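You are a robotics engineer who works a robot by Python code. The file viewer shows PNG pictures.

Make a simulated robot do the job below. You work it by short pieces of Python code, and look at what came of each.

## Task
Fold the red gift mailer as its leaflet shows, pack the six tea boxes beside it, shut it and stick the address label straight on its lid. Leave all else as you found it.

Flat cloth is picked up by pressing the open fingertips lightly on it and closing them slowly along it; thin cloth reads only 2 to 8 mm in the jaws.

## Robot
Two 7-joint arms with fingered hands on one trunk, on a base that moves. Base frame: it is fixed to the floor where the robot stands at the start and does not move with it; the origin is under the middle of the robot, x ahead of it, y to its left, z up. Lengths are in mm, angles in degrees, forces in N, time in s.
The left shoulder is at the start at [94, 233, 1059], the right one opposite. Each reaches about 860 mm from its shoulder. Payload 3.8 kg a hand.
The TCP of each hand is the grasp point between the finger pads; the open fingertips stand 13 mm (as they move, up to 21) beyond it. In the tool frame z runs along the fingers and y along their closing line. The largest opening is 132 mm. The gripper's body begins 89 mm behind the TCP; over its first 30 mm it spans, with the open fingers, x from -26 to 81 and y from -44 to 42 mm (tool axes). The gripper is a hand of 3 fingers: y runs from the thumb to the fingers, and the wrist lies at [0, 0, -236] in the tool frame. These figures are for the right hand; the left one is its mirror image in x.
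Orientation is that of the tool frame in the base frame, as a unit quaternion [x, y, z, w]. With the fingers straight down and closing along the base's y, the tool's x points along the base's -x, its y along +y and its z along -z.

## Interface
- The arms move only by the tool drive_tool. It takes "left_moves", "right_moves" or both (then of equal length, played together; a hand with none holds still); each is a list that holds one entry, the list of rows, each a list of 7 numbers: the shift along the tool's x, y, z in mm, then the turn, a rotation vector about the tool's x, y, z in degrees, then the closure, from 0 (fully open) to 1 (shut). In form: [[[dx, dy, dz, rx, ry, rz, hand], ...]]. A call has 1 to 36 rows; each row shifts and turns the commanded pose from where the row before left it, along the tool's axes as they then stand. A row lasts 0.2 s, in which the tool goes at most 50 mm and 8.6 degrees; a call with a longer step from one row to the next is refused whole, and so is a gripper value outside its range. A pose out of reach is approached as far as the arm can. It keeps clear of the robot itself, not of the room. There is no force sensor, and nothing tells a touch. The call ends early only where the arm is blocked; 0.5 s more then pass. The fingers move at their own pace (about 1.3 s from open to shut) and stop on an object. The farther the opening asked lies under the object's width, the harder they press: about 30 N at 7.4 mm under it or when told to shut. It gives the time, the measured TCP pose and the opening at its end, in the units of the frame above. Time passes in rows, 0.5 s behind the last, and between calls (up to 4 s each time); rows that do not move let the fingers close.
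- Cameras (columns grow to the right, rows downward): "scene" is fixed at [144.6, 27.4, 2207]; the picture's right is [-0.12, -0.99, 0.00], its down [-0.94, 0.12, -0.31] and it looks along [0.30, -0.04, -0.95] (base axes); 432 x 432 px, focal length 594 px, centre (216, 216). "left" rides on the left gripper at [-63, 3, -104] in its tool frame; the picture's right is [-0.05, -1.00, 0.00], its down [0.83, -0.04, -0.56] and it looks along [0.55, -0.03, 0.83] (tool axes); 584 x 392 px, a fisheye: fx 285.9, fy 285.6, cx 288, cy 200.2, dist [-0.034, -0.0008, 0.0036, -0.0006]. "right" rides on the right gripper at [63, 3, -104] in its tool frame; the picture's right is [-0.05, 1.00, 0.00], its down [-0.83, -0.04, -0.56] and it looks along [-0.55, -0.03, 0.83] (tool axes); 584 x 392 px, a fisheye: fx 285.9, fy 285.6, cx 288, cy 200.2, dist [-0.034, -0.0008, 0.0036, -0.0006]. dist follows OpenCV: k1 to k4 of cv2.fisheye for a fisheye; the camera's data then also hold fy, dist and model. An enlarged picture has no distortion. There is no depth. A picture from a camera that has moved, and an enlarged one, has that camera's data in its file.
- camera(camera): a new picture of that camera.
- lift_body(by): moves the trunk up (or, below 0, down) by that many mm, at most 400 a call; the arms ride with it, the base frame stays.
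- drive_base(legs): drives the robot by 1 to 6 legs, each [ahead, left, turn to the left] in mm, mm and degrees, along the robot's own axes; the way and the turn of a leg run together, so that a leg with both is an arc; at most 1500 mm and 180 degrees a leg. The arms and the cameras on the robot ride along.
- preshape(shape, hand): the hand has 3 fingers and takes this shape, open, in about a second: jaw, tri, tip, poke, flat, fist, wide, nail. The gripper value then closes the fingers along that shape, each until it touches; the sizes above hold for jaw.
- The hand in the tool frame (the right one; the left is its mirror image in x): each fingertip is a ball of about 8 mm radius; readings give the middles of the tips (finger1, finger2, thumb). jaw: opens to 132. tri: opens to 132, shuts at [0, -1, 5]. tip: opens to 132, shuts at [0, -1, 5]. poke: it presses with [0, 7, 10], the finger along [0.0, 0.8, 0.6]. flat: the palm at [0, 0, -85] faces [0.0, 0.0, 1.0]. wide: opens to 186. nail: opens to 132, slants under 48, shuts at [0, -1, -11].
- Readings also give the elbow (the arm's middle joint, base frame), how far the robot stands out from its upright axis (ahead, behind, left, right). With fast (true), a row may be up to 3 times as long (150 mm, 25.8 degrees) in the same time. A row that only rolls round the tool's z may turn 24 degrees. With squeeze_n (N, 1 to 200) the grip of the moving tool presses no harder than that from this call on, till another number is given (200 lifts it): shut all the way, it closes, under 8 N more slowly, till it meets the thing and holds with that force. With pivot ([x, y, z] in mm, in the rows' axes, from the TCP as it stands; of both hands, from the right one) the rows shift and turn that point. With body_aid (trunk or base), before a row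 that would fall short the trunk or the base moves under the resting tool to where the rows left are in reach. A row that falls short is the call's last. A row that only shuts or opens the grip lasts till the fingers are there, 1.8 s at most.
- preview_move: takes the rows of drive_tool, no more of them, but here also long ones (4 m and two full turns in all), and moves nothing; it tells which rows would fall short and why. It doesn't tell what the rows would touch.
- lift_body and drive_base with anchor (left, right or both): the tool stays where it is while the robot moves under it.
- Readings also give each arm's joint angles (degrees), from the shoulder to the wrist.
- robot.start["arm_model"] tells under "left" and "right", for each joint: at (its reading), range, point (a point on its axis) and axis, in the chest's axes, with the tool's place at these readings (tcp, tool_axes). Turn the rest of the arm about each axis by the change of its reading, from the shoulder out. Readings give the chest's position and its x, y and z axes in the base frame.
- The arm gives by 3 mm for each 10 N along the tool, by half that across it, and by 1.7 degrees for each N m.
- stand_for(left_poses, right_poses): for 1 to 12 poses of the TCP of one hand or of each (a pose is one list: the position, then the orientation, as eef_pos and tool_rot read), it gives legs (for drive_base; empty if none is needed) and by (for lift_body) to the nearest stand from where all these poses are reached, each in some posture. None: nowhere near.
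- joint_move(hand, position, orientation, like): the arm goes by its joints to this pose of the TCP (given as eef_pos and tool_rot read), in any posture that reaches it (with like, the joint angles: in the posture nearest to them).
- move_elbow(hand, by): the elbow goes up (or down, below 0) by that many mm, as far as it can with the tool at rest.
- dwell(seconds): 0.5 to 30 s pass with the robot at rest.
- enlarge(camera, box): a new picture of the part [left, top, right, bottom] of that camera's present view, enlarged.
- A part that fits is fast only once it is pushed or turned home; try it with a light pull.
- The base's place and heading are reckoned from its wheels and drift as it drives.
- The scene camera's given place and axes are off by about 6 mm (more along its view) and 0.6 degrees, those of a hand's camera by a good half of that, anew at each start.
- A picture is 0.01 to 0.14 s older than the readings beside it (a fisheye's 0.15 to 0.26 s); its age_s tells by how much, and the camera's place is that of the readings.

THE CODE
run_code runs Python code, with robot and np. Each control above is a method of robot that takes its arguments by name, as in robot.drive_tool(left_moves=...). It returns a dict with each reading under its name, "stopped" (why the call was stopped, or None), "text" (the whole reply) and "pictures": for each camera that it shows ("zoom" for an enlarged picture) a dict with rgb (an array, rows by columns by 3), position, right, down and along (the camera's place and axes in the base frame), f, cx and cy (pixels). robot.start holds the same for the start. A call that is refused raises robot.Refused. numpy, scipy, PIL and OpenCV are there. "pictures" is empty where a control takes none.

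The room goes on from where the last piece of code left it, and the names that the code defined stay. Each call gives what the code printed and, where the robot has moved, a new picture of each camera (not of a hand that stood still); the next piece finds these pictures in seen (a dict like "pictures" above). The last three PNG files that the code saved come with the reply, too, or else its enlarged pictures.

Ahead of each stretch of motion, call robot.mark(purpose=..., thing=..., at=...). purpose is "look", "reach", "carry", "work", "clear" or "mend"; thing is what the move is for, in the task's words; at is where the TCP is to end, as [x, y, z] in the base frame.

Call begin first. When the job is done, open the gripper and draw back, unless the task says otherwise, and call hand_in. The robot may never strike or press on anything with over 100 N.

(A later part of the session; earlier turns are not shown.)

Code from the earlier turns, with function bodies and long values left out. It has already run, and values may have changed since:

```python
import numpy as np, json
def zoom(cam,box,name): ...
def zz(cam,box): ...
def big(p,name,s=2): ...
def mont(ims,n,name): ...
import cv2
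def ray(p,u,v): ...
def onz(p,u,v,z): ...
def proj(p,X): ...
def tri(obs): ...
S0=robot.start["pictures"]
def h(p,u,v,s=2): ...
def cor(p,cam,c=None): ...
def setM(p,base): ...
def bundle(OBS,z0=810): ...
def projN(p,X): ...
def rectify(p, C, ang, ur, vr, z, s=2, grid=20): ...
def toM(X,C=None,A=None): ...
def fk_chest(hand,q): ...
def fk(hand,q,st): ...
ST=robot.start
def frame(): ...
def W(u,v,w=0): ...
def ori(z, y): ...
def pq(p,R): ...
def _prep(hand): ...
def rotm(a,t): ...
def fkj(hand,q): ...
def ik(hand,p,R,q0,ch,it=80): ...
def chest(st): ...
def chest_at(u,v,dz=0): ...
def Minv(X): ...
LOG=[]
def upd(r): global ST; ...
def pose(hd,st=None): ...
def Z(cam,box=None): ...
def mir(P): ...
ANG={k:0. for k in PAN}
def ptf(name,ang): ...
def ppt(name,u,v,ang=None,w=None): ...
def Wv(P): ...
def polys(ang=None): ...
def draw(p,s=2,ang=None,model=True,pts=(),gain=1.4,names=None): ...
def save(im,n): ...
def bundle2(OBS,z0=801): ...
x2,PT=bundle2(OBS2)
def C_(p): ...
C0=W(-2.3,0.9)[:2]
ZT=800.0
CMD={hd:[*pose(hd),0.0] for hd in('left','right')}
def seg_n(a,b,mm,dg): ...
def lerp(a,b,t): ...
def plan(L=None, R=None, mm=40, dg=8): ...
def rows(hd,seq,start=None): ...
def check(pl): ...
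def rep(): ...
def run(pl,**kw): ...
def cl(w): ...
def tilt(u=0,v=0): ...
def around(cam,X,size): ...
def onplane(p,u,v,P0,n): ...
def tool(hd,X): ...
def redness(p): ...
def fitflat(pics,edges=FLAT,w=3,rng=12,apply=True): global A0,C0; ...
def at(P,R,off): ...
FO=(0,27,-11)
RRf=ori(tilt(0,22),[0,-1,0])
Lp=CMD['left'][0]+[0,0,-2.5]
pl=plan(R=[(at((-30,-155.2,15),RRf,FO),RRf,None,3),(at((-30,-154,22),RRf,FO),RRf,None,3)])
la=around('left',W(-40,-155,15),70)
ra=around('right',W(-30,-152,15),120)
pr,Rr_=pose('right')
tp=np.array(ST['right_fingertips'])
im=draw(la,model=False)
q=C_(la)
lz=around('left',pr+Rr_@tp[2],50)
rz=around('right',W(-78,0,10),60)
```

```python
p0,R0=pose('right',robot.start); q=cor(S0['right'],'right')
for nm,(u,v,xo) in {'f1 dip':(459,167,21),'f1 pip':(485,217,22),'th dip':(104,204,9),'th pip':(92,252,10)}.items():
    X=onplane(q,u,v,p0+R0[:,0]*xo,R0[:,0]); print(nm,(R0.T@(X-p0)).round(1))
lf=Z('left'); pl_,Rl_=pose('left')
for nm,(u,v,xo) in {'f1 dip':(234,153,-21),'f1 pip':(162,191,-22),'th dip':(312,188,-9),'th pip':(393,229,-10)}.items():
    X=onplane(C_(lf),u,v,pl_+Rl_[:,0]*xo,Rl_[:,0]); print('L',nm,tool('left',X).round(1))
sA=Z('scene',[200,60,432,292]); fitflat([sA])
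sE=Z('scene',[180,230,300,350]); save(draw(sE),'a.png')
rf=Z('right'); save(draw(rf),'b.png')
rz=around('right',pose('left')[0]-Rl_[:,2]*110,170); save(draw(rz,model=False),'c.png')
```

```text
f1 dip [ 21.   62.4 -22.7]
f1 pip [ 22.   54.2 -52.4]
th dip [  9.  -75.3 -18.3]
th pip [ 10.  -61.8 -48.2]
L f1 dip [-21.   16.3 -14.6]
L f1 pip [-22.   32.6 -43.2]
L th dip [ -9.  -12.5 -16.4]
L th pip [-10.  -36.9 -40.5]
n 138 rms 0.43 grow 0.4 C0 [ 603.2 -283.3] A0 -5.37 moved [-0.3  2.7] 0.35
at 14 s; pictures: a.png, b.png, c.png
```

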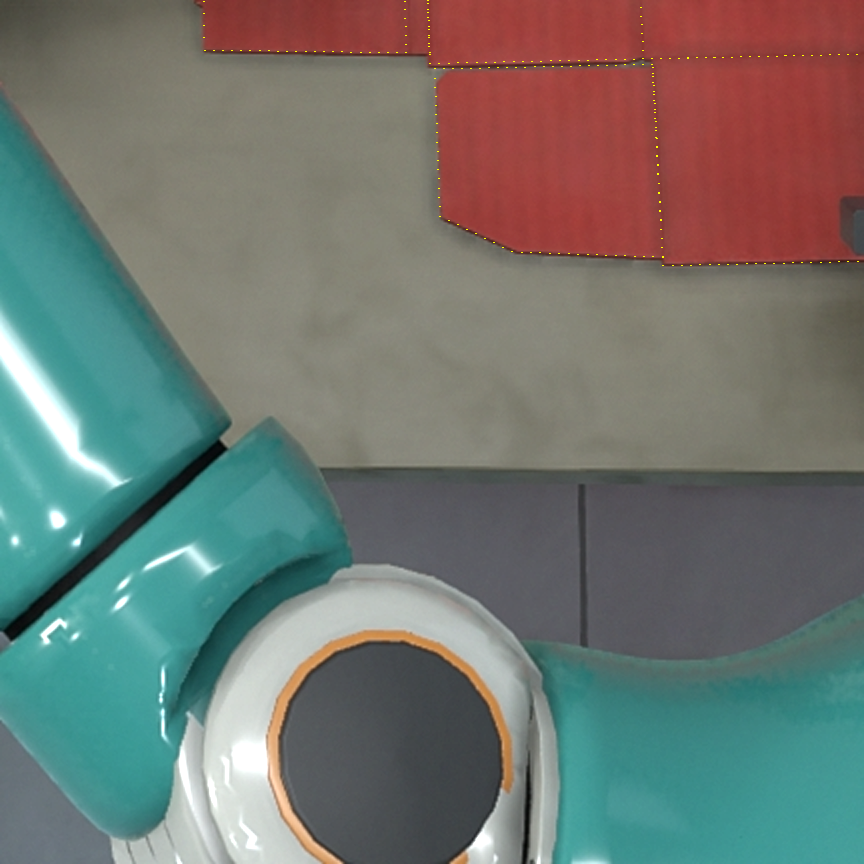

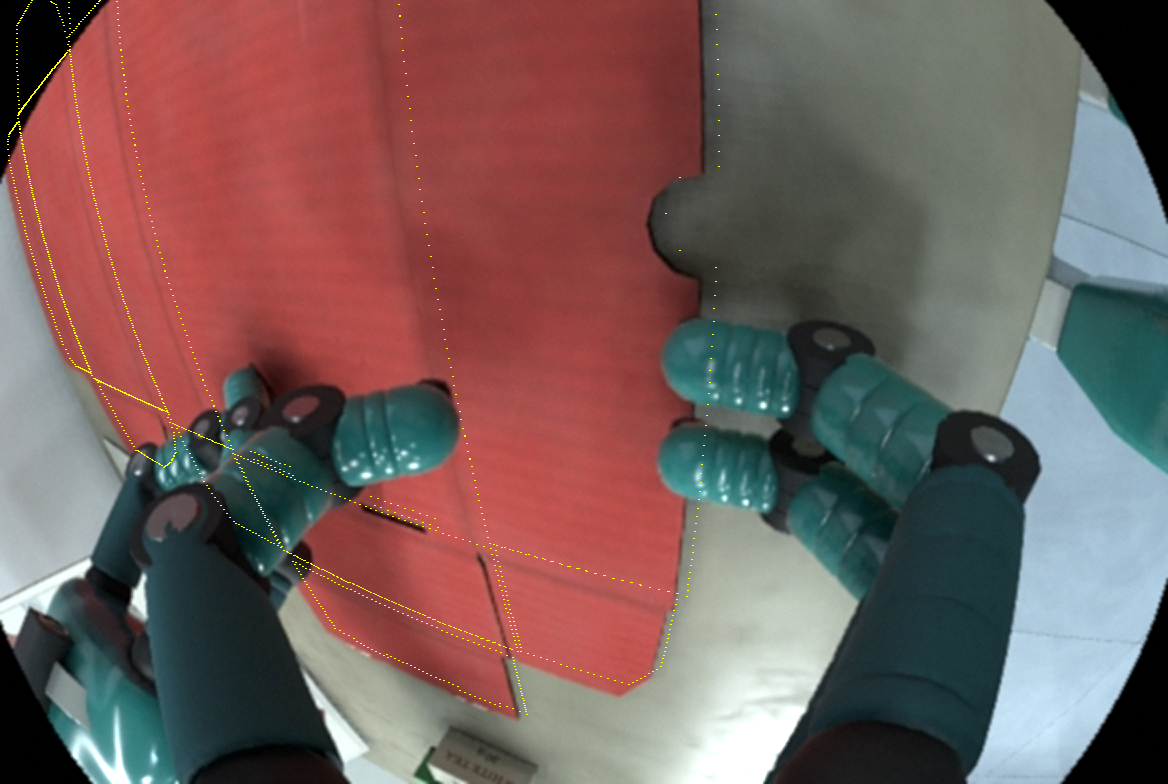

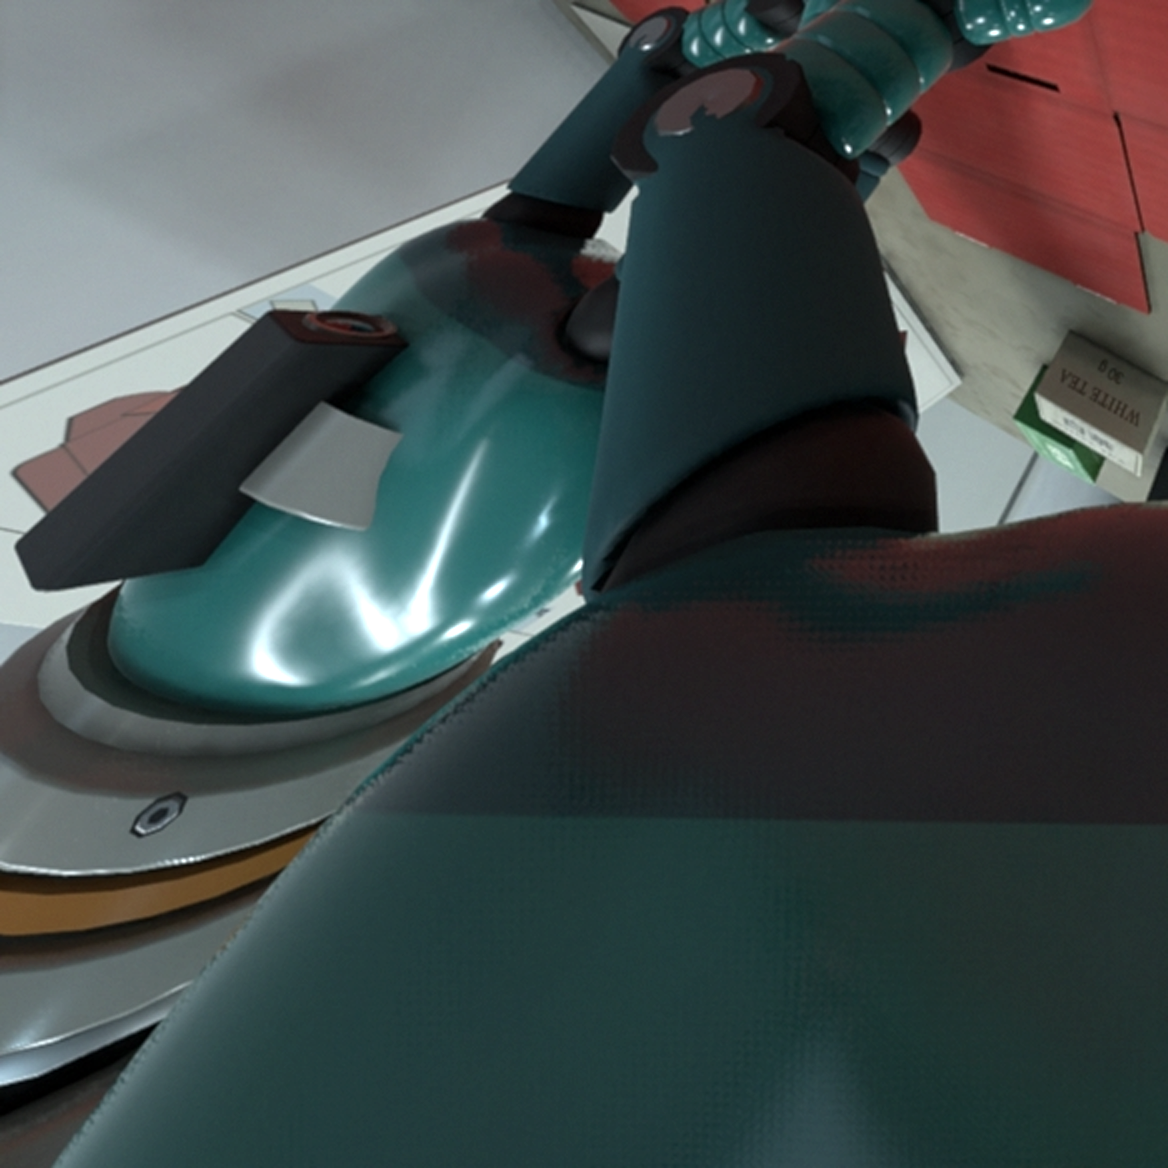

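```python
from matplotlib.path import Path as MPath
```

```text
Traceback (most recent call last):
  File "code26", line 2, in <module>
    from matplotlib.path import Path as MPath
ModuleNotFoundError: No module named 'matplotlib'
at 14 s; pictures: none, as the robot has not moved
```

```python
SHAPE={'left':'jaw','right':'nail'}
def finger_pts(c,shape):
    o=132*(1-c); t=np.clip((o-5)/127,0,1)
    F=np.array([[o/2+8,5.5],[27.7+36*t+4*np.sin(np.pi*t),-12.2-8*t-2*np.sin(np.pi*t)],[40.8+13.4*t+3*np.sin(np.pi*t),-43.7-8.7*t],[25,-90]])
    T=np.array([[-o/2-9,4.2],[-25.3-50*t,-14-5*t],[-46.3-15.5*t-3*np.sin(np.pi*t),-41.8-6.4*t],[-29,-88]])
    if shape=='nail' and o<70:
        k=np.clip((70-o)/22,0,1); d=(o-39)/2
        F=F*(1-k)+k*np.array([[27.5+d,-11],[47+d,-22.5],[60+d*.6,-54+0*d],[25,-90]]); T=T*(1-k)+k*np.array([[-29-d,-12],[-50-d,-21],[-65-d*.6,-52],[-29,-88]])
    if o<2: F[0]=[-0.5,2];F[1]=[16.3,-14.6];F[2]=[32.6,-43.2];T[0]=[-1,0.5];T[1]=[-12.5,-16.4];T[2]=[-36.9,-40.5]
    return F,T
def hand_spheres(hd,c,shape=None):
    F,T=finger_pts(c,shape or SHAPE[hd]); S=[];N=[]; sx=1 if hd=='right' else -1
    for nm,P,xx in(('f1',F,12*sx),('f2',F,-12*sx),('th',T,0)):
        S.append([xx,*P[0],8]);N.append(nm+'tip')
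        for i,rr in enumerate((8.5,9.8,11)):
            for t in np.linspace(0,1,5)[1:]:
                S.append([xx,*(P[i]+t*(P[i+1]-P[i])),rr]);N.append(nm+'l%d'%i)
    for yy in(-20,0,20):
        for z_ in(-112,-135): S.append([0,yy,z_,28]);N.append('palm')
    for z_ in(-160,-185,-210,-236): S.append([0,0,z_,44 if z_>-170 else 50]);N.append('wrist')
    for xx,z_ in((66,-106),(74,-122),(84,-138),(92,-152),(52,-130)): S.append([xx*sx,2,z_,16]);N.append('cam')
    return np.array(S,float),N
def pdist(P,X):
    n=np.cross(P[1]-P[0],P[2]-P[0]);n/=np.linalg.norm(n); e1=(P[1]-P[0])/np.linalg.norm(P[1]-P[0]);e2=np.cross(n,e1)
    p2=np.c_[(P-P[0])@e1,(P-P[0])@e2];x2_=np.c_[(X-P[0])@e1,(X-P[0])@e2];hh=(X-P[0])@n
    a=p2;b=np.roll(p2,-1,0);d=b-a
    t=np.clip(((x2_[:,None]-a)*d).sum(-1)/(d*d).sum(-1),0,1); de=np.linalg.norm(x2_[:,None]-a-t[...,None]*d,axis=-1).min(1)
    cond=((a[:,1]>x2_[:,1:2])!=(b[:,1]>x2_[:,1:2]))&(x2_[:,0:1]<a[:,0]+(x2_[:,1:2]-a[:,1])*d[:,0]/np.where(abs(d[:,1])<1e-9,1e-9,d[:,1]))
    inside=cond.sum(1)%2==1
    return np.where(inside,abs(hh),np.hypot(hh,de))
TE0=PT['~tab_fl'].copy()
sE=Z('scene',[180,230,300,350]); 
for u,v in((330,467),(860,471)): print(onz(*h(C_(sE),u,v),ZT).round(1),Minv(onz(*h(C_(sE),u,v),ZT)).round(1))
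TE1=onz(*h(C_(sE),860,471),ZT); d=TE0[:2]-TE1[:2]; TA=np.degrees(np.arctan2(d[1],d[0]))-90; TN=np.array([np.cos(np.radians(TA)),np.sin(np.radians(TA)),0]); print('table angle',TA)
def edge_v(u): 
    return float(((TE1-W(u,0))@TN)/(frame()[:,1]@TN))
print([edge_v(u) for u in(-200,0,200)])
def sph_M(hd,ps,shape=None):
    S,N=hand_spheres(hd,ps[2],shape); X=ps[0]+S[:,:3]@ps[1].T
    return (X-np.array([C0[0],C0[1],ZT]))@frame(),S[:,3],N
def clear(hd,ps,ang=None,tf=None,lim=6,shape=None,table=True):
    X,rr,N=sph_M(hd,ps,shape); out={}
    for n,P in polys(ang).items():
        if n.startswith('slot'):continue
        if tf: P=P@tf[0].T+tf[1]
        d=pdist(P,X)-rr-1.5
        for i in np.where(d<lim)[0]:
            k=(n,N[i]); out[k]=min(out.get(k,99),round(float(d[i]),1))
    if table:
        ev=np.array([edge_v(u) for u in X[:,0]]); d=np.hypot(np.maximum(X[:,2],0),np.maximum(ev-X[:,1],0))-rr
        for i in np.where(d<lim)[0]: k=('table',N[i]); out[k]=min(out.get(k,99),round(float(d[i]),1))
    return {a+'/'+b:v for (a,b),v in out.items()}
def hh(a,b):
    X,r1_,N1=sph_M('left',a);Y,r2_,N2=sph_M('right',b); d=np.linalg.norm(X[:,None]-Y,axis=-1)-r1_[:,None]-r2_; i,j=np.unravel_index(d.argmin(),d.shape); return round(d.min()),N1[i],N2[j]
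print(clear('left',CMD['left']),clear('right',CMD['right']),hh(CMD['left'],CMD['right']))
def Rx(a): return rotm(np.array([1.,0,0]),np.radians(a))
def Ry(a): return rotm(np.array([0,1.,0]),np.radians(a))
def Rz(a): return rotm(np.array([0,0,1.]),np.radians(a))
def oriM(z,y): return frame().T@ori(z,y)
def PM(p,Rm,c,*rest): return (W(*p),frame()@Rm,c,*rest)
def lidpose(back,tiltb=0,yaw=0,alpha=20,u=80,v=190,c=cl(40),ysign=1):
    Rm=Rz(yaw)@oriM([-np.cos(np.radians(alpha)),0,-np.sin(np.radians(alpha))],[0,0,ysign]); p=np.array([u,v,1.5])
    o=np.array([0,80,1.5]); p=Rx(back)@(p-o)+o; Rm=Rx(back)@Rm
    o=np.array([0,-35,0.]); p=Rx(tiltb)@(p-o)+o; Rm=Rx(tiltb)@Rm
    return PM(p,Rm,c)
for ys in(1,-1):
    q=ST['right_joint angles']
    for back,tb,yaw in((0,18,0),(30,0,5),(60,0,12),(90,0,20),(115,0,25)):
        ps=lidpose(back,tb,yaw,ysign=ys,c=cl(40 if back==0 else 12)); q,e,m,pts=ik('right',ps[0],ps[1],q,chest(ST),it=150)
        o=np.array([0,-35,0.]); print(ys,back,q.round(),round(e,1),round(m),Minv(pts[3]).round(),clear('right',ps,{**ANG,'back':back},(Rx(tb),o-Rx(tb)@o)))
```

```text
[406.9 -28.4 800. ] [-235.5 -219.3    0. ]
[ 385.  -204.1  800. ] [ -58.5 -224.6    0. ]
table angle -7.16795810727541
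[-220.2127185814659, -226.47428453559152, -232.73585048971708]
{'base/f1tip': -2.0, 'base/f1l0': 1.4, 'base/thtip': 3.5, 'table/f1tip': 0.5, 'table/f1l0': 3.9} {} (47, 'f2l1', 'thl1')
1 0 [ 78.  51. -34.  72. 127. -63. -90.] 0.0 37 [ 405. -126.  122.] {'flapR/thl2': -2.4, 'flapR/palm': 4.4}
1 30 [  74.   45.  -24.   71.  116.  -69. -100.] 0.0 46 [ 388. -131.   93.] {'lid/thtip': 0.5, 'lid/thl0': 4.2, 'flapR/thl2': -6.1, 'flapR/palm': 0.6}
1 60 [  65.   48.  -15.   93.  106.  -64. -114.] 0.0 51 [ 417. -166.   74.] {'lid/thtip': 0.7, 'lid/thl0': 4.4, 'flapR/thl2': -9.4, 'flapR/palm': -5.0}
1 90 [  54.   52.   -9.  115.   93.  -54. -126.] 0.0 29 [ 447. -217.   56.] {'lid/thtip': 1.0, 'lid/thl0': 4.6, 'flapR/thl2': -9.7, 'flapR/palm': -8.3}
1 115 [  40.   56.  -10.  130.   80.  -37. -140.] 0.0 14 [ 479. -280.   51.] {'lid/thtip': 1.2, 'lid/thl0': 4.8, 'flapR/thl2': -9.9, 'flapR/palm': -9.7}
-1 0 [ 114.   63. -105.   72.   12.   51. -128.] 0.0 42 [407. -98. 272.] {'flapR/f1l2': -8.9, 'flapR/f2l2': 0.9, 'flapR/palm': 4.4}
-1 30 [ 103.   63.  -88.   72.   -4.   50. -132.] 0.0 40 [ 418. -106.  234.] {'lid/f1tip': -0.5, 'lid/f1l0': 2.6, 'lid/f2tip': -0.5, 'lid/f2l0': 2.6, 'flapR/f1l2': -10.8, 'flapR/f2l2': -3.9, 'flapR/palm': 0.6}
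-1 60 [  89.   72.  -64.   94.  -28.   38. -140.] 0.0 32 [ 469. -153.  217.] {'lid/f1tip': -0.4, 'lid/f1l0': 2.7, 'lid/f2tip': -0.4, 'lid/f2l0': 2.7, 'flapR/f1l2': -10.6, 'flapR/f2l2': -9.5, 'flapR/palm': -5.0}
-1 90 [  70.   77.  -43.  116.  -59.   25. -140.] 0.0 28 [ 505. -207.  192.] {'lid/f1tip': -0.1, 'lid/f1l0': 3.0, 'lid/f2tip': -0.1, 'lid/f2l0': 3.0, 'flapR/f1l2': -10.4, 'flapR/f2l2': -10.4, 'flapR/palm': -8.3}
-1 115 [  92.   90.  -83.  132.  -79.  -10. -145.] 0.0 12 [ 517. -222.  269.] {'lid/f1tip': 0.1, 'lid/f1l0': 3.2, 'lid/f2tip': 0.1, 'lid/f2l0': 3.2, 'flapR/f1l2': -10.2, 'flapR/f2l2': -10.2, 'flapR/palm': -9.7}
at 14 s; pictures: 103_zoom.png
```

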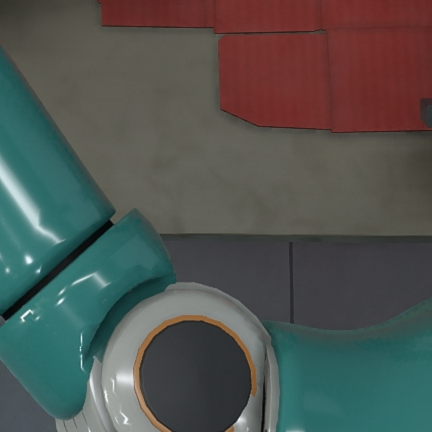

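```python
q=ST['right_joint angles']
for back,tb,yaw in((0,18,0),(30,0,4),(60,0,8),(90,0,12),(115,0,15)):
    ps=lidpose(back,tb,yaw,u=108,v=215,c=cl(40 if back==0 else 12)); q,e,m,pts=ik('right',ps[0],ps[1],q,chest(ST),it=150)
    o=np.array([0,-35,0.]); print(back,q.round(),round(e,1),round(m),Minv(pts[3]).round(),clear('right',ps,{**ANG,'back':back},(Rx(tb),o-Rx(tb)@o),lim=12))
RL=ori(tilt(0,6),[0,-1,0]); LO=(0,21,5.5)
Rmid=lidpose(0,18,0,alpha=45)[1]
Lc=CMD['left']
pl=plan(L=[(Lc[0]+[0,0,18],None,cl(26)),(at((0,-68,24),RL,LO),RL,None),(at((0,-68,8.5),RL,LO),RL,None,6)],
        R=[(W(20,-110,70),lerp(CMD['right'],[0*Lc[0],Rmid,0],0.2)[1],cl(40)),(W(170,50,135),lerp(CMD['right'],[0*Lc[0],Rmid,0],0.75)[1],None),(W(215,130,130),Rmid,None)])
check(pl); print([hh(a,b) for a,b in zip(pl['left'],pl['right'])])
```

```text
0 [ 82.  50. -33.  61. 128. -70. -94.] 0.0 36 [ 395. -114.  134.] {'flapR/thl2': 8.4}
30 [  77.   45.  -22.   64.  117.  -74. -103.] 0.0 41 [ 385. -121.  106.] {'lid/f1tip': 7.9, 'lid/f2tip': 7.9, 'lid/thtip': 5.8, 'lid/thl0': 11.0, 'flapR/f1tip': 7.9, 'flapR/f2tip': 7.9, 'flapR/thtip': 0.5, 'flapR/thl0': 4.2, 'flapR/thl2': 6.0}
60 [  65.   48.  -10.   90.  108.  -66. -115.] 0.0 49 [ 419. -169.   73.] {'lid/f1tip': 7.8, 'lid/f2tip': 7.7, 'lid/thtip': 5.8, 'lid/thl0': 11.0, 'flapR/f1tip': 7.7, 'flapR/f2tip': 7.7, 'flapR/thtip': 0.7, 'flapR/thl0': 4.4, 'flapR/thl2': 5.4}
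90 [  49.   46.    2.  113.   99.  -59. -132.] 0.0 31 [ 432. -233.   27.] {'lid/f1tip': 7.7, 'lid/f2tip': 7.4, 'lid/thtip': 5.8, 'lid/thl0': 11.0, 'flapR/f1tip': 7.4, 'flapR/f2tip': 7.5, 'flapR/thtip': 1.0, 'flapR/thl0': 4.6, 'flapR/thl2': 4.6}
115 [  35.   35.    9.  126.   94.  -58. -156.] 0.0 16 [ 404. -307.  -29.] {'lid/f1tip': 7.6, 'lid/f2tip': 7.2, 'lid/thtip': 5.8, 'lid/thl0': 10.9, 'flapR/f1tip': 7.2, 'flapR/f2tip': 7.4, 'flapR/thtip': 1.2, 'flapR/thl0': 4.8, 'flapR/thl2': 3.7}
left 26 rows; ik err 0.0 margin 23 q [126.  43. -88. 118. -90.  78. 104.] elbow [-289.  -39.  319.]
right 26 rows; ik err 0.0 margin 3 q [ 76.  74. -26.  91. 114. -73. -69.] elbow [ 492. -185.  200.]
every row is in reach
left fingertips at the last pose, as now bent (base frame): [[562.0, -267.0, 816.0], [557.0, -291.0, 813.0], [557.0, -279.0, 816.0]]
right fingertips at the last pose, as now bent (base frame): [[693.0, -495.0, 952.0], [716.0, -497.0, 959.0], [713.0, -537.0, 919.0]]
[(56, 'f2l1', 'thl0'), (74, 'f2l1', 'thl0'), (91, 'f2l1', 'thtip'), (82, 'f2l1', 'f2tip'), (78, 'f2l1', 'f2l0'), (81, 'f2l2', 'f2l0'), (83, 'wrist', 'f2l1'), (84, 'wrist', 'f2l1'), (95, 'wrist', 'f2l1'), (114, 'wrist', 'f1l1'), (119, 'wrist', 'f1l1'), (124, 'wrist', 'f1l1'), (129, 'wrist', 'f1l1'), (134, 'wrist', 'f1l1'), (140, 'wrist', 'f1l1'), (145, 'wrist', 'f1l1'), (151, 'wrist', 'f1l1'), (156, 'wrist', 'f1l1'), (162, 'wrist', 'f1l1'), (167, 'wrist', 'f1l1'), (173, 'wrist', 'f1l1'), (179, 'wrist', 'f1l1'), (185, 'wrist', 'f1l1'), (191, 'wrist', 'f1l1'), (197, 'wrist', 'f1l1'), (203, 'wrist', 'f1l1')]
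at 14 s; pictures: scene
```

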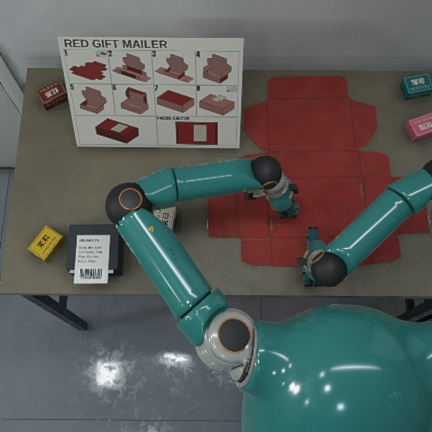

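```python
def plan(L=None,R=None,mm=42,dg=8.2):
    n=len(L or R); out={'left':[],'right':[]}; cur={k:list(v) for k,v in CMD.items()}
    for i in range(n):
        tg={};need=1
        for hd,w in(('left',L),('right',R)):
            if w is None or w[i] is None: tg[hd]=cur[hd]; continue
            t=w[i]; tg[hd]=[cur[hd][0] if t[0] is None else np.array(t[0],float),cur[hd][1] if t[1] is None else t[1],cur[hd][2] if t[2] is None else t[2]]
            need=max(need,seg_n(cur[hd],tg[hd],t[3] if len(t)>3 and t[3] else mm,dg),t[4] if len(t)>4 else 1)
        k=int(np.ceil(need-1e-6))
        for hd in cur: out[hd]+=[lerp(cur[hd],tg[hd],(j+1)/k) for j in range(k)]
        cur=tg
    if L is None: out.pop('left')
    if R is None: out.pop('right')
    return out
def mk(purpose,thing,p): robot.mark(purpose=purpose,thing=thing,at=[round(float(a),1) for a in p])
pl=plan(L=[(Lc[0]+[0,0,18],None,cl(26)),(at((0,-68,24),RL,LO),RL,None),(at((0,-68,8.5),RL,LO),RL,None,5)],
        R=[(W(20,-110,70),lerp(CMD['right'],[0*Lc[0],Rmid,0],0.2)[1],cl(40)),(W(150,30,135),lerp(CMD['right'],[0*Lc[0],Rmid,0],0.7)[1],None),(W(215,130,130),Rmid,None)])
mk("reach","base of the red gift mailer",pl['left'][-1][0]); r=run(pl)
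sA=Z('scene',[200,60,432,292]); fitflat([sA]); print([edge_v(u) for u in(-200,0,200)])
```

```text
t 18.3
left M [  0.1 -46.9  19.6] err [0.1 0.8 3.4] rot [ 0.1 -0.1 -0.2] w 25.2 q [129.  43. -91. 118. -88.  75. 103.]
   tips [[-12.3, -66.9, 12.0], [12.6, -67.0, 12.4], [-0.5, -23.6, 18.6]] tool [[-12.4, 20.8, 5.4], [12.5, 20.8, 5.0], [-0.7, -23.0, 3.5]]
right M [213.4 128.5 130.4] err [-1.6 -1.5  0.4] rot [ 0.1 -0.1 -0.1] w 39.7 q [ 89.  83. -50.  92. 127. -62. -75.]
   tips [[200.9, 108.1, 152.6], [201.6, 131.4, 160.1], [242.8, 131.5, 118.9]] tool [[12.5, 28.2, -10.6], [-12.0, 27.6, -11.1], [0.7, -29.2, -12.4]]
n 152 rms 0.37 grow 0.26 C0 [ 603.3 -283.5] A0 -5.42 moved [0.1 0.2] -0.04
[-220.52350986755198, -226.64212588657463, -232.76074190559729]
at 18 s; pictures: scene, right, left, 107_zoom.png
```

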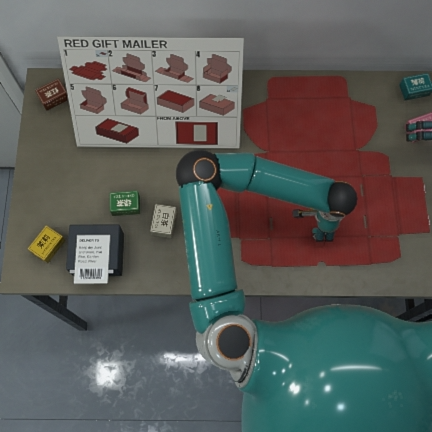

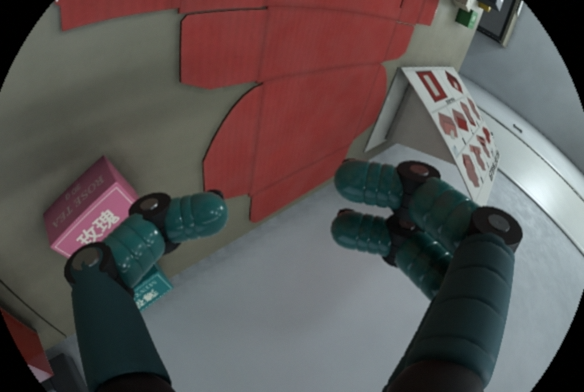

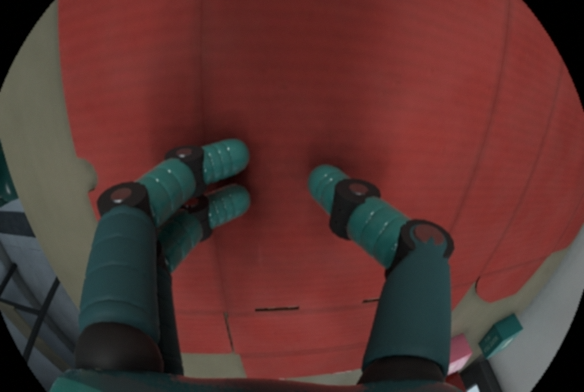

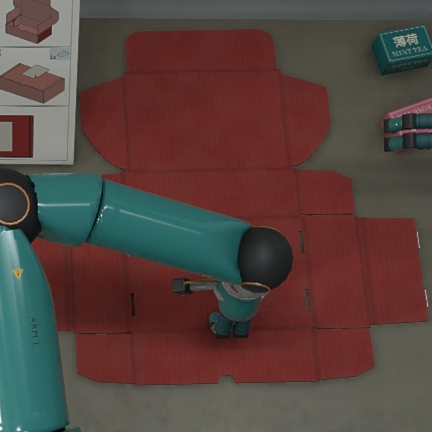

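```python
def base(legs,**kw):
    b0=np.array(ST['robot x, y, heading']); r=upd(robot.drive_base(legs=legs,**kw)); 
    if r['stopped']: print('STOPPED',r['stopped'])
    b1=np.array(ST['robot x, y, heading']); Rb=Rz(b1[2]-b0[2])
    for hd in CMD:
        if kw.get('anchor') in (hd,'both'): continue
        CMD[hd][0]=Rb@(CMD[hd][0]-[b0[0],b0[1],0])+[b1[0],b1[1],0]; CMD[hd][1]=Rb@CMD[hd][1]
    print('base',b1,'t',r['clock']); return r
mk("carry","red gift mailer",CMD['left'][0]-190*TN)
r=base([[-190,0,0]]); C0=C0-190*TN[:2]; rep()
sA=Z('scene',[200,130,432,362]); save(draw(sA),'a.png')
```

```text
base [ -36.3 -207.8   -7. ] t 20.2
left M [  2.2 -47.3  17.8] err [ 1.5 -0.3  1.6] rot [ 0.3 -0.3 -0.4] w 25.5 q [129.  43. -91. 118. -89.  75. 104.]
   tips [[-10.0, -68.6, 10.7], [14.7, -67.5, 10.6], [1.6, -24.1, 16.8]] tool [[-12.2, 22.0, 4.7], [12.5, 20.8, 5.0], [-0.7, -23.0, 3.5]]
right M [214.1 129.1 130.2] err [-1.2 -2.2  0.2] rot [ 0.  -0.  -0.4] w 39.7 q [ 89.  83. -50.  92. 127. -62. -75.]
   tips [[201.6, 108.7, 152.4], [202.5, 132.1, 159.9], [243.6, 132.0, 118.7]] tool [[12.5, 28.2, -10.6], [-12.0, 27.6, -11.1], [0.7, -29.2, -12.4]]
at 20 s; pictures: scene, right, left, a.png
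```

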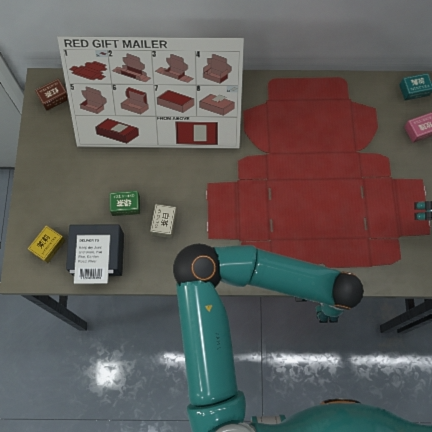

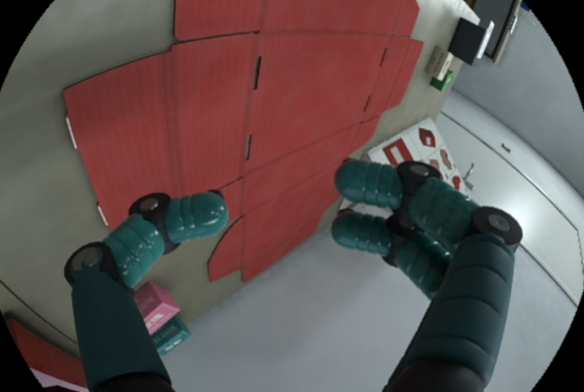

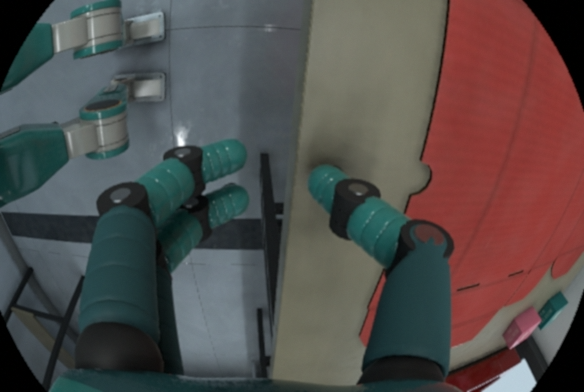

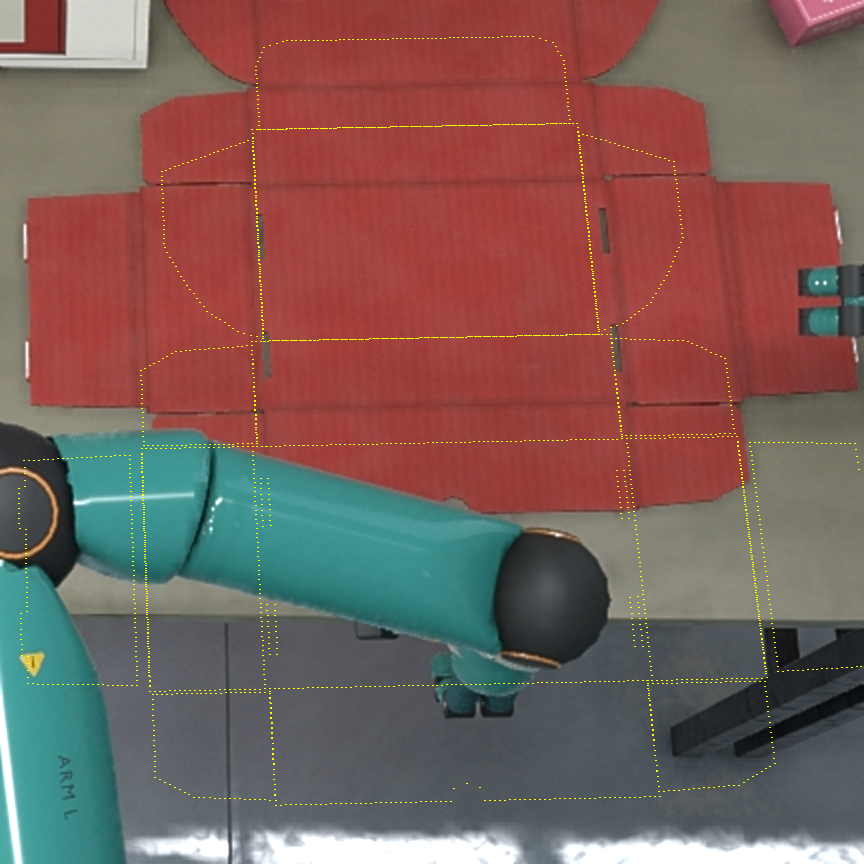

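```python
C0=C0+190*TN[:2]
sA=Z('scene',[200,60,432,292]); fitflat([sA]); print([edge_v(u) for u in(-200,0,200)]); rep()
lf=Z('left'); rf=Z('right'); save(draw(lf),'a.png'); save(draw(rf),'b.png')
print(ST['chest position'],LOG[-2]['chest position'],ST['trunk travel left (down, up)'],LOG[-2]['trunk travel left (down, up)'])
for hd,s in(('left',-1),('right',1)):
  for tl in(20,30):
    for ys in(-1,1):
        Rm=ori(tilt(0,tl),[0,ys,0]); off=(0,60,5) if ys<0 else (0,-60,5)
        q,e,m,pts=ik(hd,at((240*s,86,9),Rm,off),Rm,ST[hd+'_joint angles'],chest(ST),it=150); print(hd,tl,ys,q.round(),round(e,1),round(m))
```

```text
n 159 rms 0.43 grow 0.34 C0 [ 598.  -283.1] A0 -5.49 moved [ 0.2 -5.3] -0.07
[-215.45952825319208, -221.31833149301727, -227.17713473284252]
left M [  -3.4 -231.9   17.8] err [ 1.5 -0.3  1.6] rot [ 0.3 -0.3 -0.4] w 25.5 q [129.  43. -91. 118. -89.  75. 104.]
   tips [[-15.7, -253.2, 10.7], [9.0, -252.1, 10.6], [-4.1, -208.7, 16.8]] tool [[-12.2, 22.0, 4.7], [12.5, 20.8, 5.0], [-0.7, -23.0, 3.5]]
right M [208.2 -55.2 130.2] err [-1.2 -2.2  0.2] rot [ 0.  -0.  -0.4] w 39.7 q [ 89.  83. -50.  92. 127. -62. -75.]
   tips [[195.7, -75.6, 152.4], [196.5, -52.3, 159.9], [237.6, -52.3, 118.7]] tool [[12.5, 28.2, -10.6], [-12.0, 27.6, -11.1], [0.7, -29.2, -12.4]]
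[9.0, -212.5, 1048.9] [198.1, -234.7, 1049.6] [-350.0, 132.0] [-350.0, 132.0]
left 20 -1 [117.  47. -88.  43. -86.  67.  24.] 0.0 41
left 20 1 [ 117.   47.  -88.   43.  -86.   67. -156.] 0.0 16
left 30 -1 [117.  57. -90.  64. -97.  57.  40.] 0.0 53
left 30 1 [ 120.   57.  -96.   64.  -93.   54. -139.] 0.0 33
right 20 -1 [ 114.   40.  -72.   31.   84.  -71. -165.] 0.0 7
right 20 1 [114.  40. -75.  31.  86. -71.  16.] 0.0 29
right 30 -1 [ 110.   52.  -74.   58.   76.  -63. -147.] 0.0 25
right 30 1 [110.  53. -75.  58.  76. -62.  33.] 0.0 53
at 20 s; pictures: a.png, b.png
```

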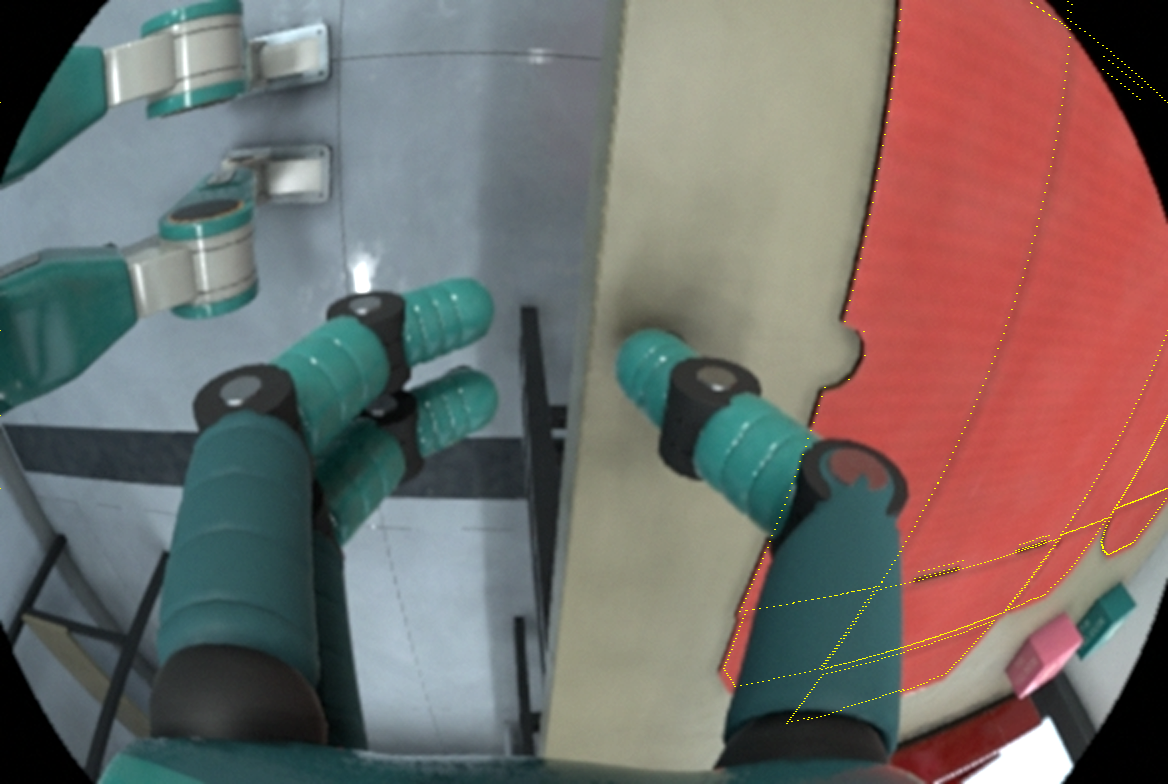

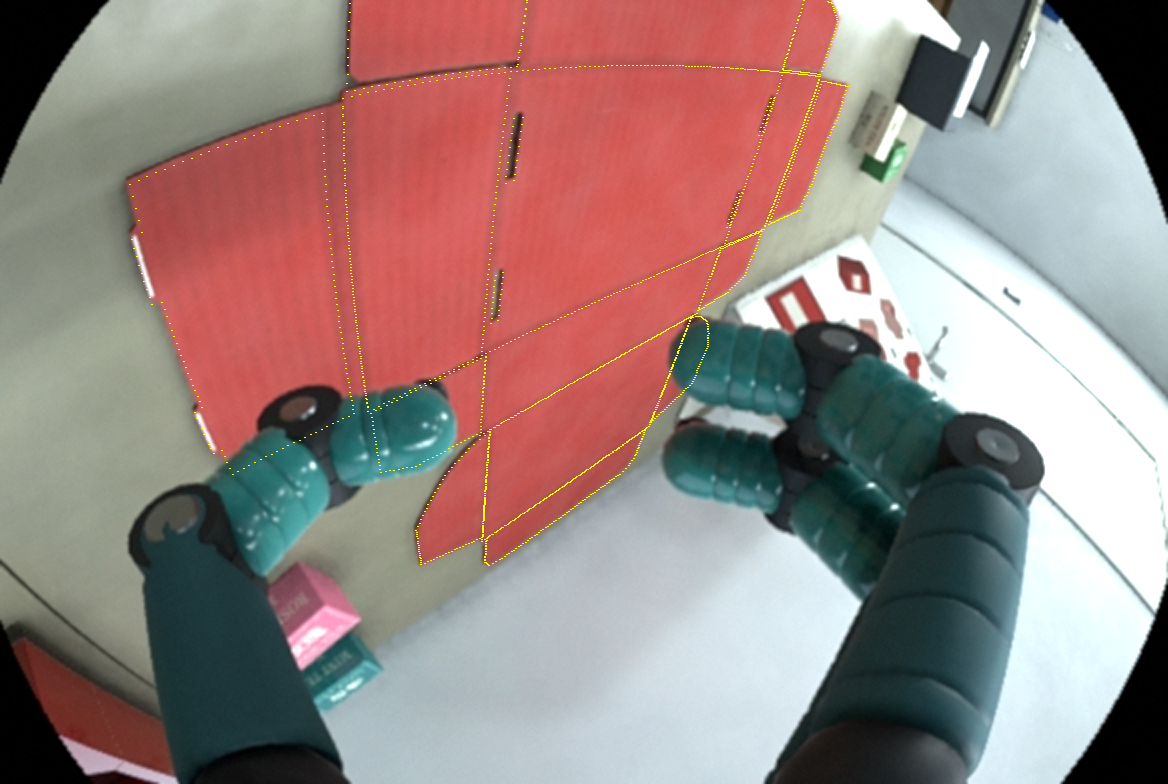

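```python
RL=ori(tilt(0,22),[0,-1,0]); LO=(0,33,5.3)
RR=ori(tilt(-22,22),[-1,0,0]); RO=(0,-54,4)
pl=plan(L=[(at((-40,-200,45),RL,LO),lerp(CMD['left'],[0*TN,RL,0],0.3)[1],cl(50)),(at((-240,88,30),RL,LO),RL,None,48),(at((-240,88,8.0),RL,LO),RL,None,8)],
        R=[(W(205,-20,115),lerp(CMD['right'],[0*TN,RR,0],0.3)[1],cl(90)),(at((240,88,30),RR,RO),RR,None),(at((240,88,8.5),RR,RO),RR,None,8)])
check(pl); print(clear('left',pl['left'][-1]),clear('right',pl['right'][-1]))
X,rr,N=sph_M('left',pl['left'][-1]); print((X[:,1]+rr).max(), X[(X[:,1]+rr).argmax()])
mk("mend","red gift mailer",pl['right'][-1][0]); r=run(pl)
```

```text
left 13 rows; ik err 0.0 margin 27 q [114.  55. -84.  60. -94.  65.  35.] elbow [-370. -240.  272.]
right 13 rows; ik err 0.0 margin 44 q [ 98.  56. -56.  66.  89. -66. -67.] elbow [ 390. -278.  216.]
every row is in reach
left fingertips at the last pose, as now bent (base frame): [[722.0, -45.0, 814.0], [720.0, -69.0, 814.0], [761.0, -61.0, 832.0]]
right fingertips at the last pose, as now bent (base frame): [[640.0, -457.0, 844.0], [662.0, -459.0, 853.0], [653.0, -512.0, 831.0]]
{'innerL/f1tip': 5.8, 'innerL/f1l0': 4.2, 'innerL/f2tip': 5.1, 'innerL/f2l0': 3.7, 'table/f1tip': -0.2, 'table/f1l0': 3.5, 'table/f2tip': -0.2, 'table/f2l0': 3.5} {'innerR/thtip': 5.7, 'table/thtip': 0.3, 'table/thl0': 4.1}
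160.41974954883412 [-240.          150.61974955   86.54481852]
t 23.4
left M [-237.5  119.4   26.8] err [2.5 2.8 1.5] rot [ 0.3 -0.  -0.6] w 49.1 q [116.  54. -89.  59. -91.  63.  34.]
   tips [[-249.7, 91.2, 8.3], [-225.5, 90.6, 9.7], [-237.1, 152.3, 35.7]] tool [[-11.9, 33.2, 6.4], [12.3, 33.0, 5.0], [0.1, -33.8, 4.2]]
right M [190.2  75.9  32.5] err [-0.6 -3.6  3. ] rot [ 0.3 -0.5 -0.5] w 88.3 q [102.  58. -65.  68.  94. -62. -66.]
   tips [[137.9, 60.2, 40.0], [138.5, 82.4, 49.1], [239.3, 83.5, 11.9]] tool [[12.0, 53.5, 5.7], [-12.1, 53.0, 5.5], [0.6, -53.7, 3.9]]
at 23 s; pictures: scene, right, left
```

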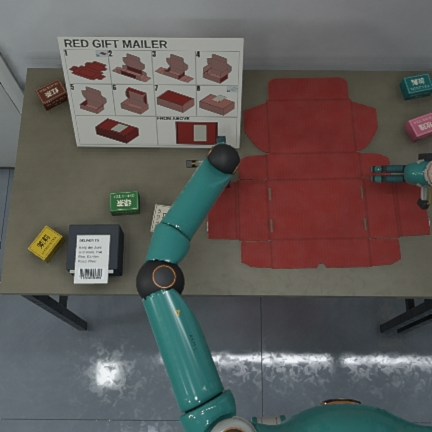

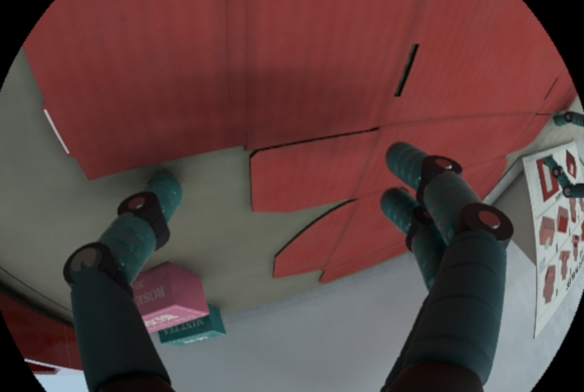

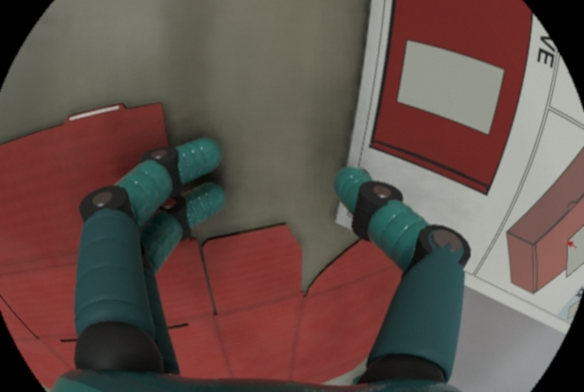

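```python
def tipW(hd,i): p,R=pose(hd); return p+R@np.array(ST[hd+'_fingertips'][i])
ra=around('right',tipW('right',2),90); la=around('left',tipW('left',0)*.5+tipW('left',1)*.5,110)
save(draw(ra),'a.png'); save(draw(la),'b.png')
rb=around('right',tipW('left',1),40); save(draw(rb,model=False),'c.png')
```

```text
at 23 s; pictures: a.png, b.png, c.png
```

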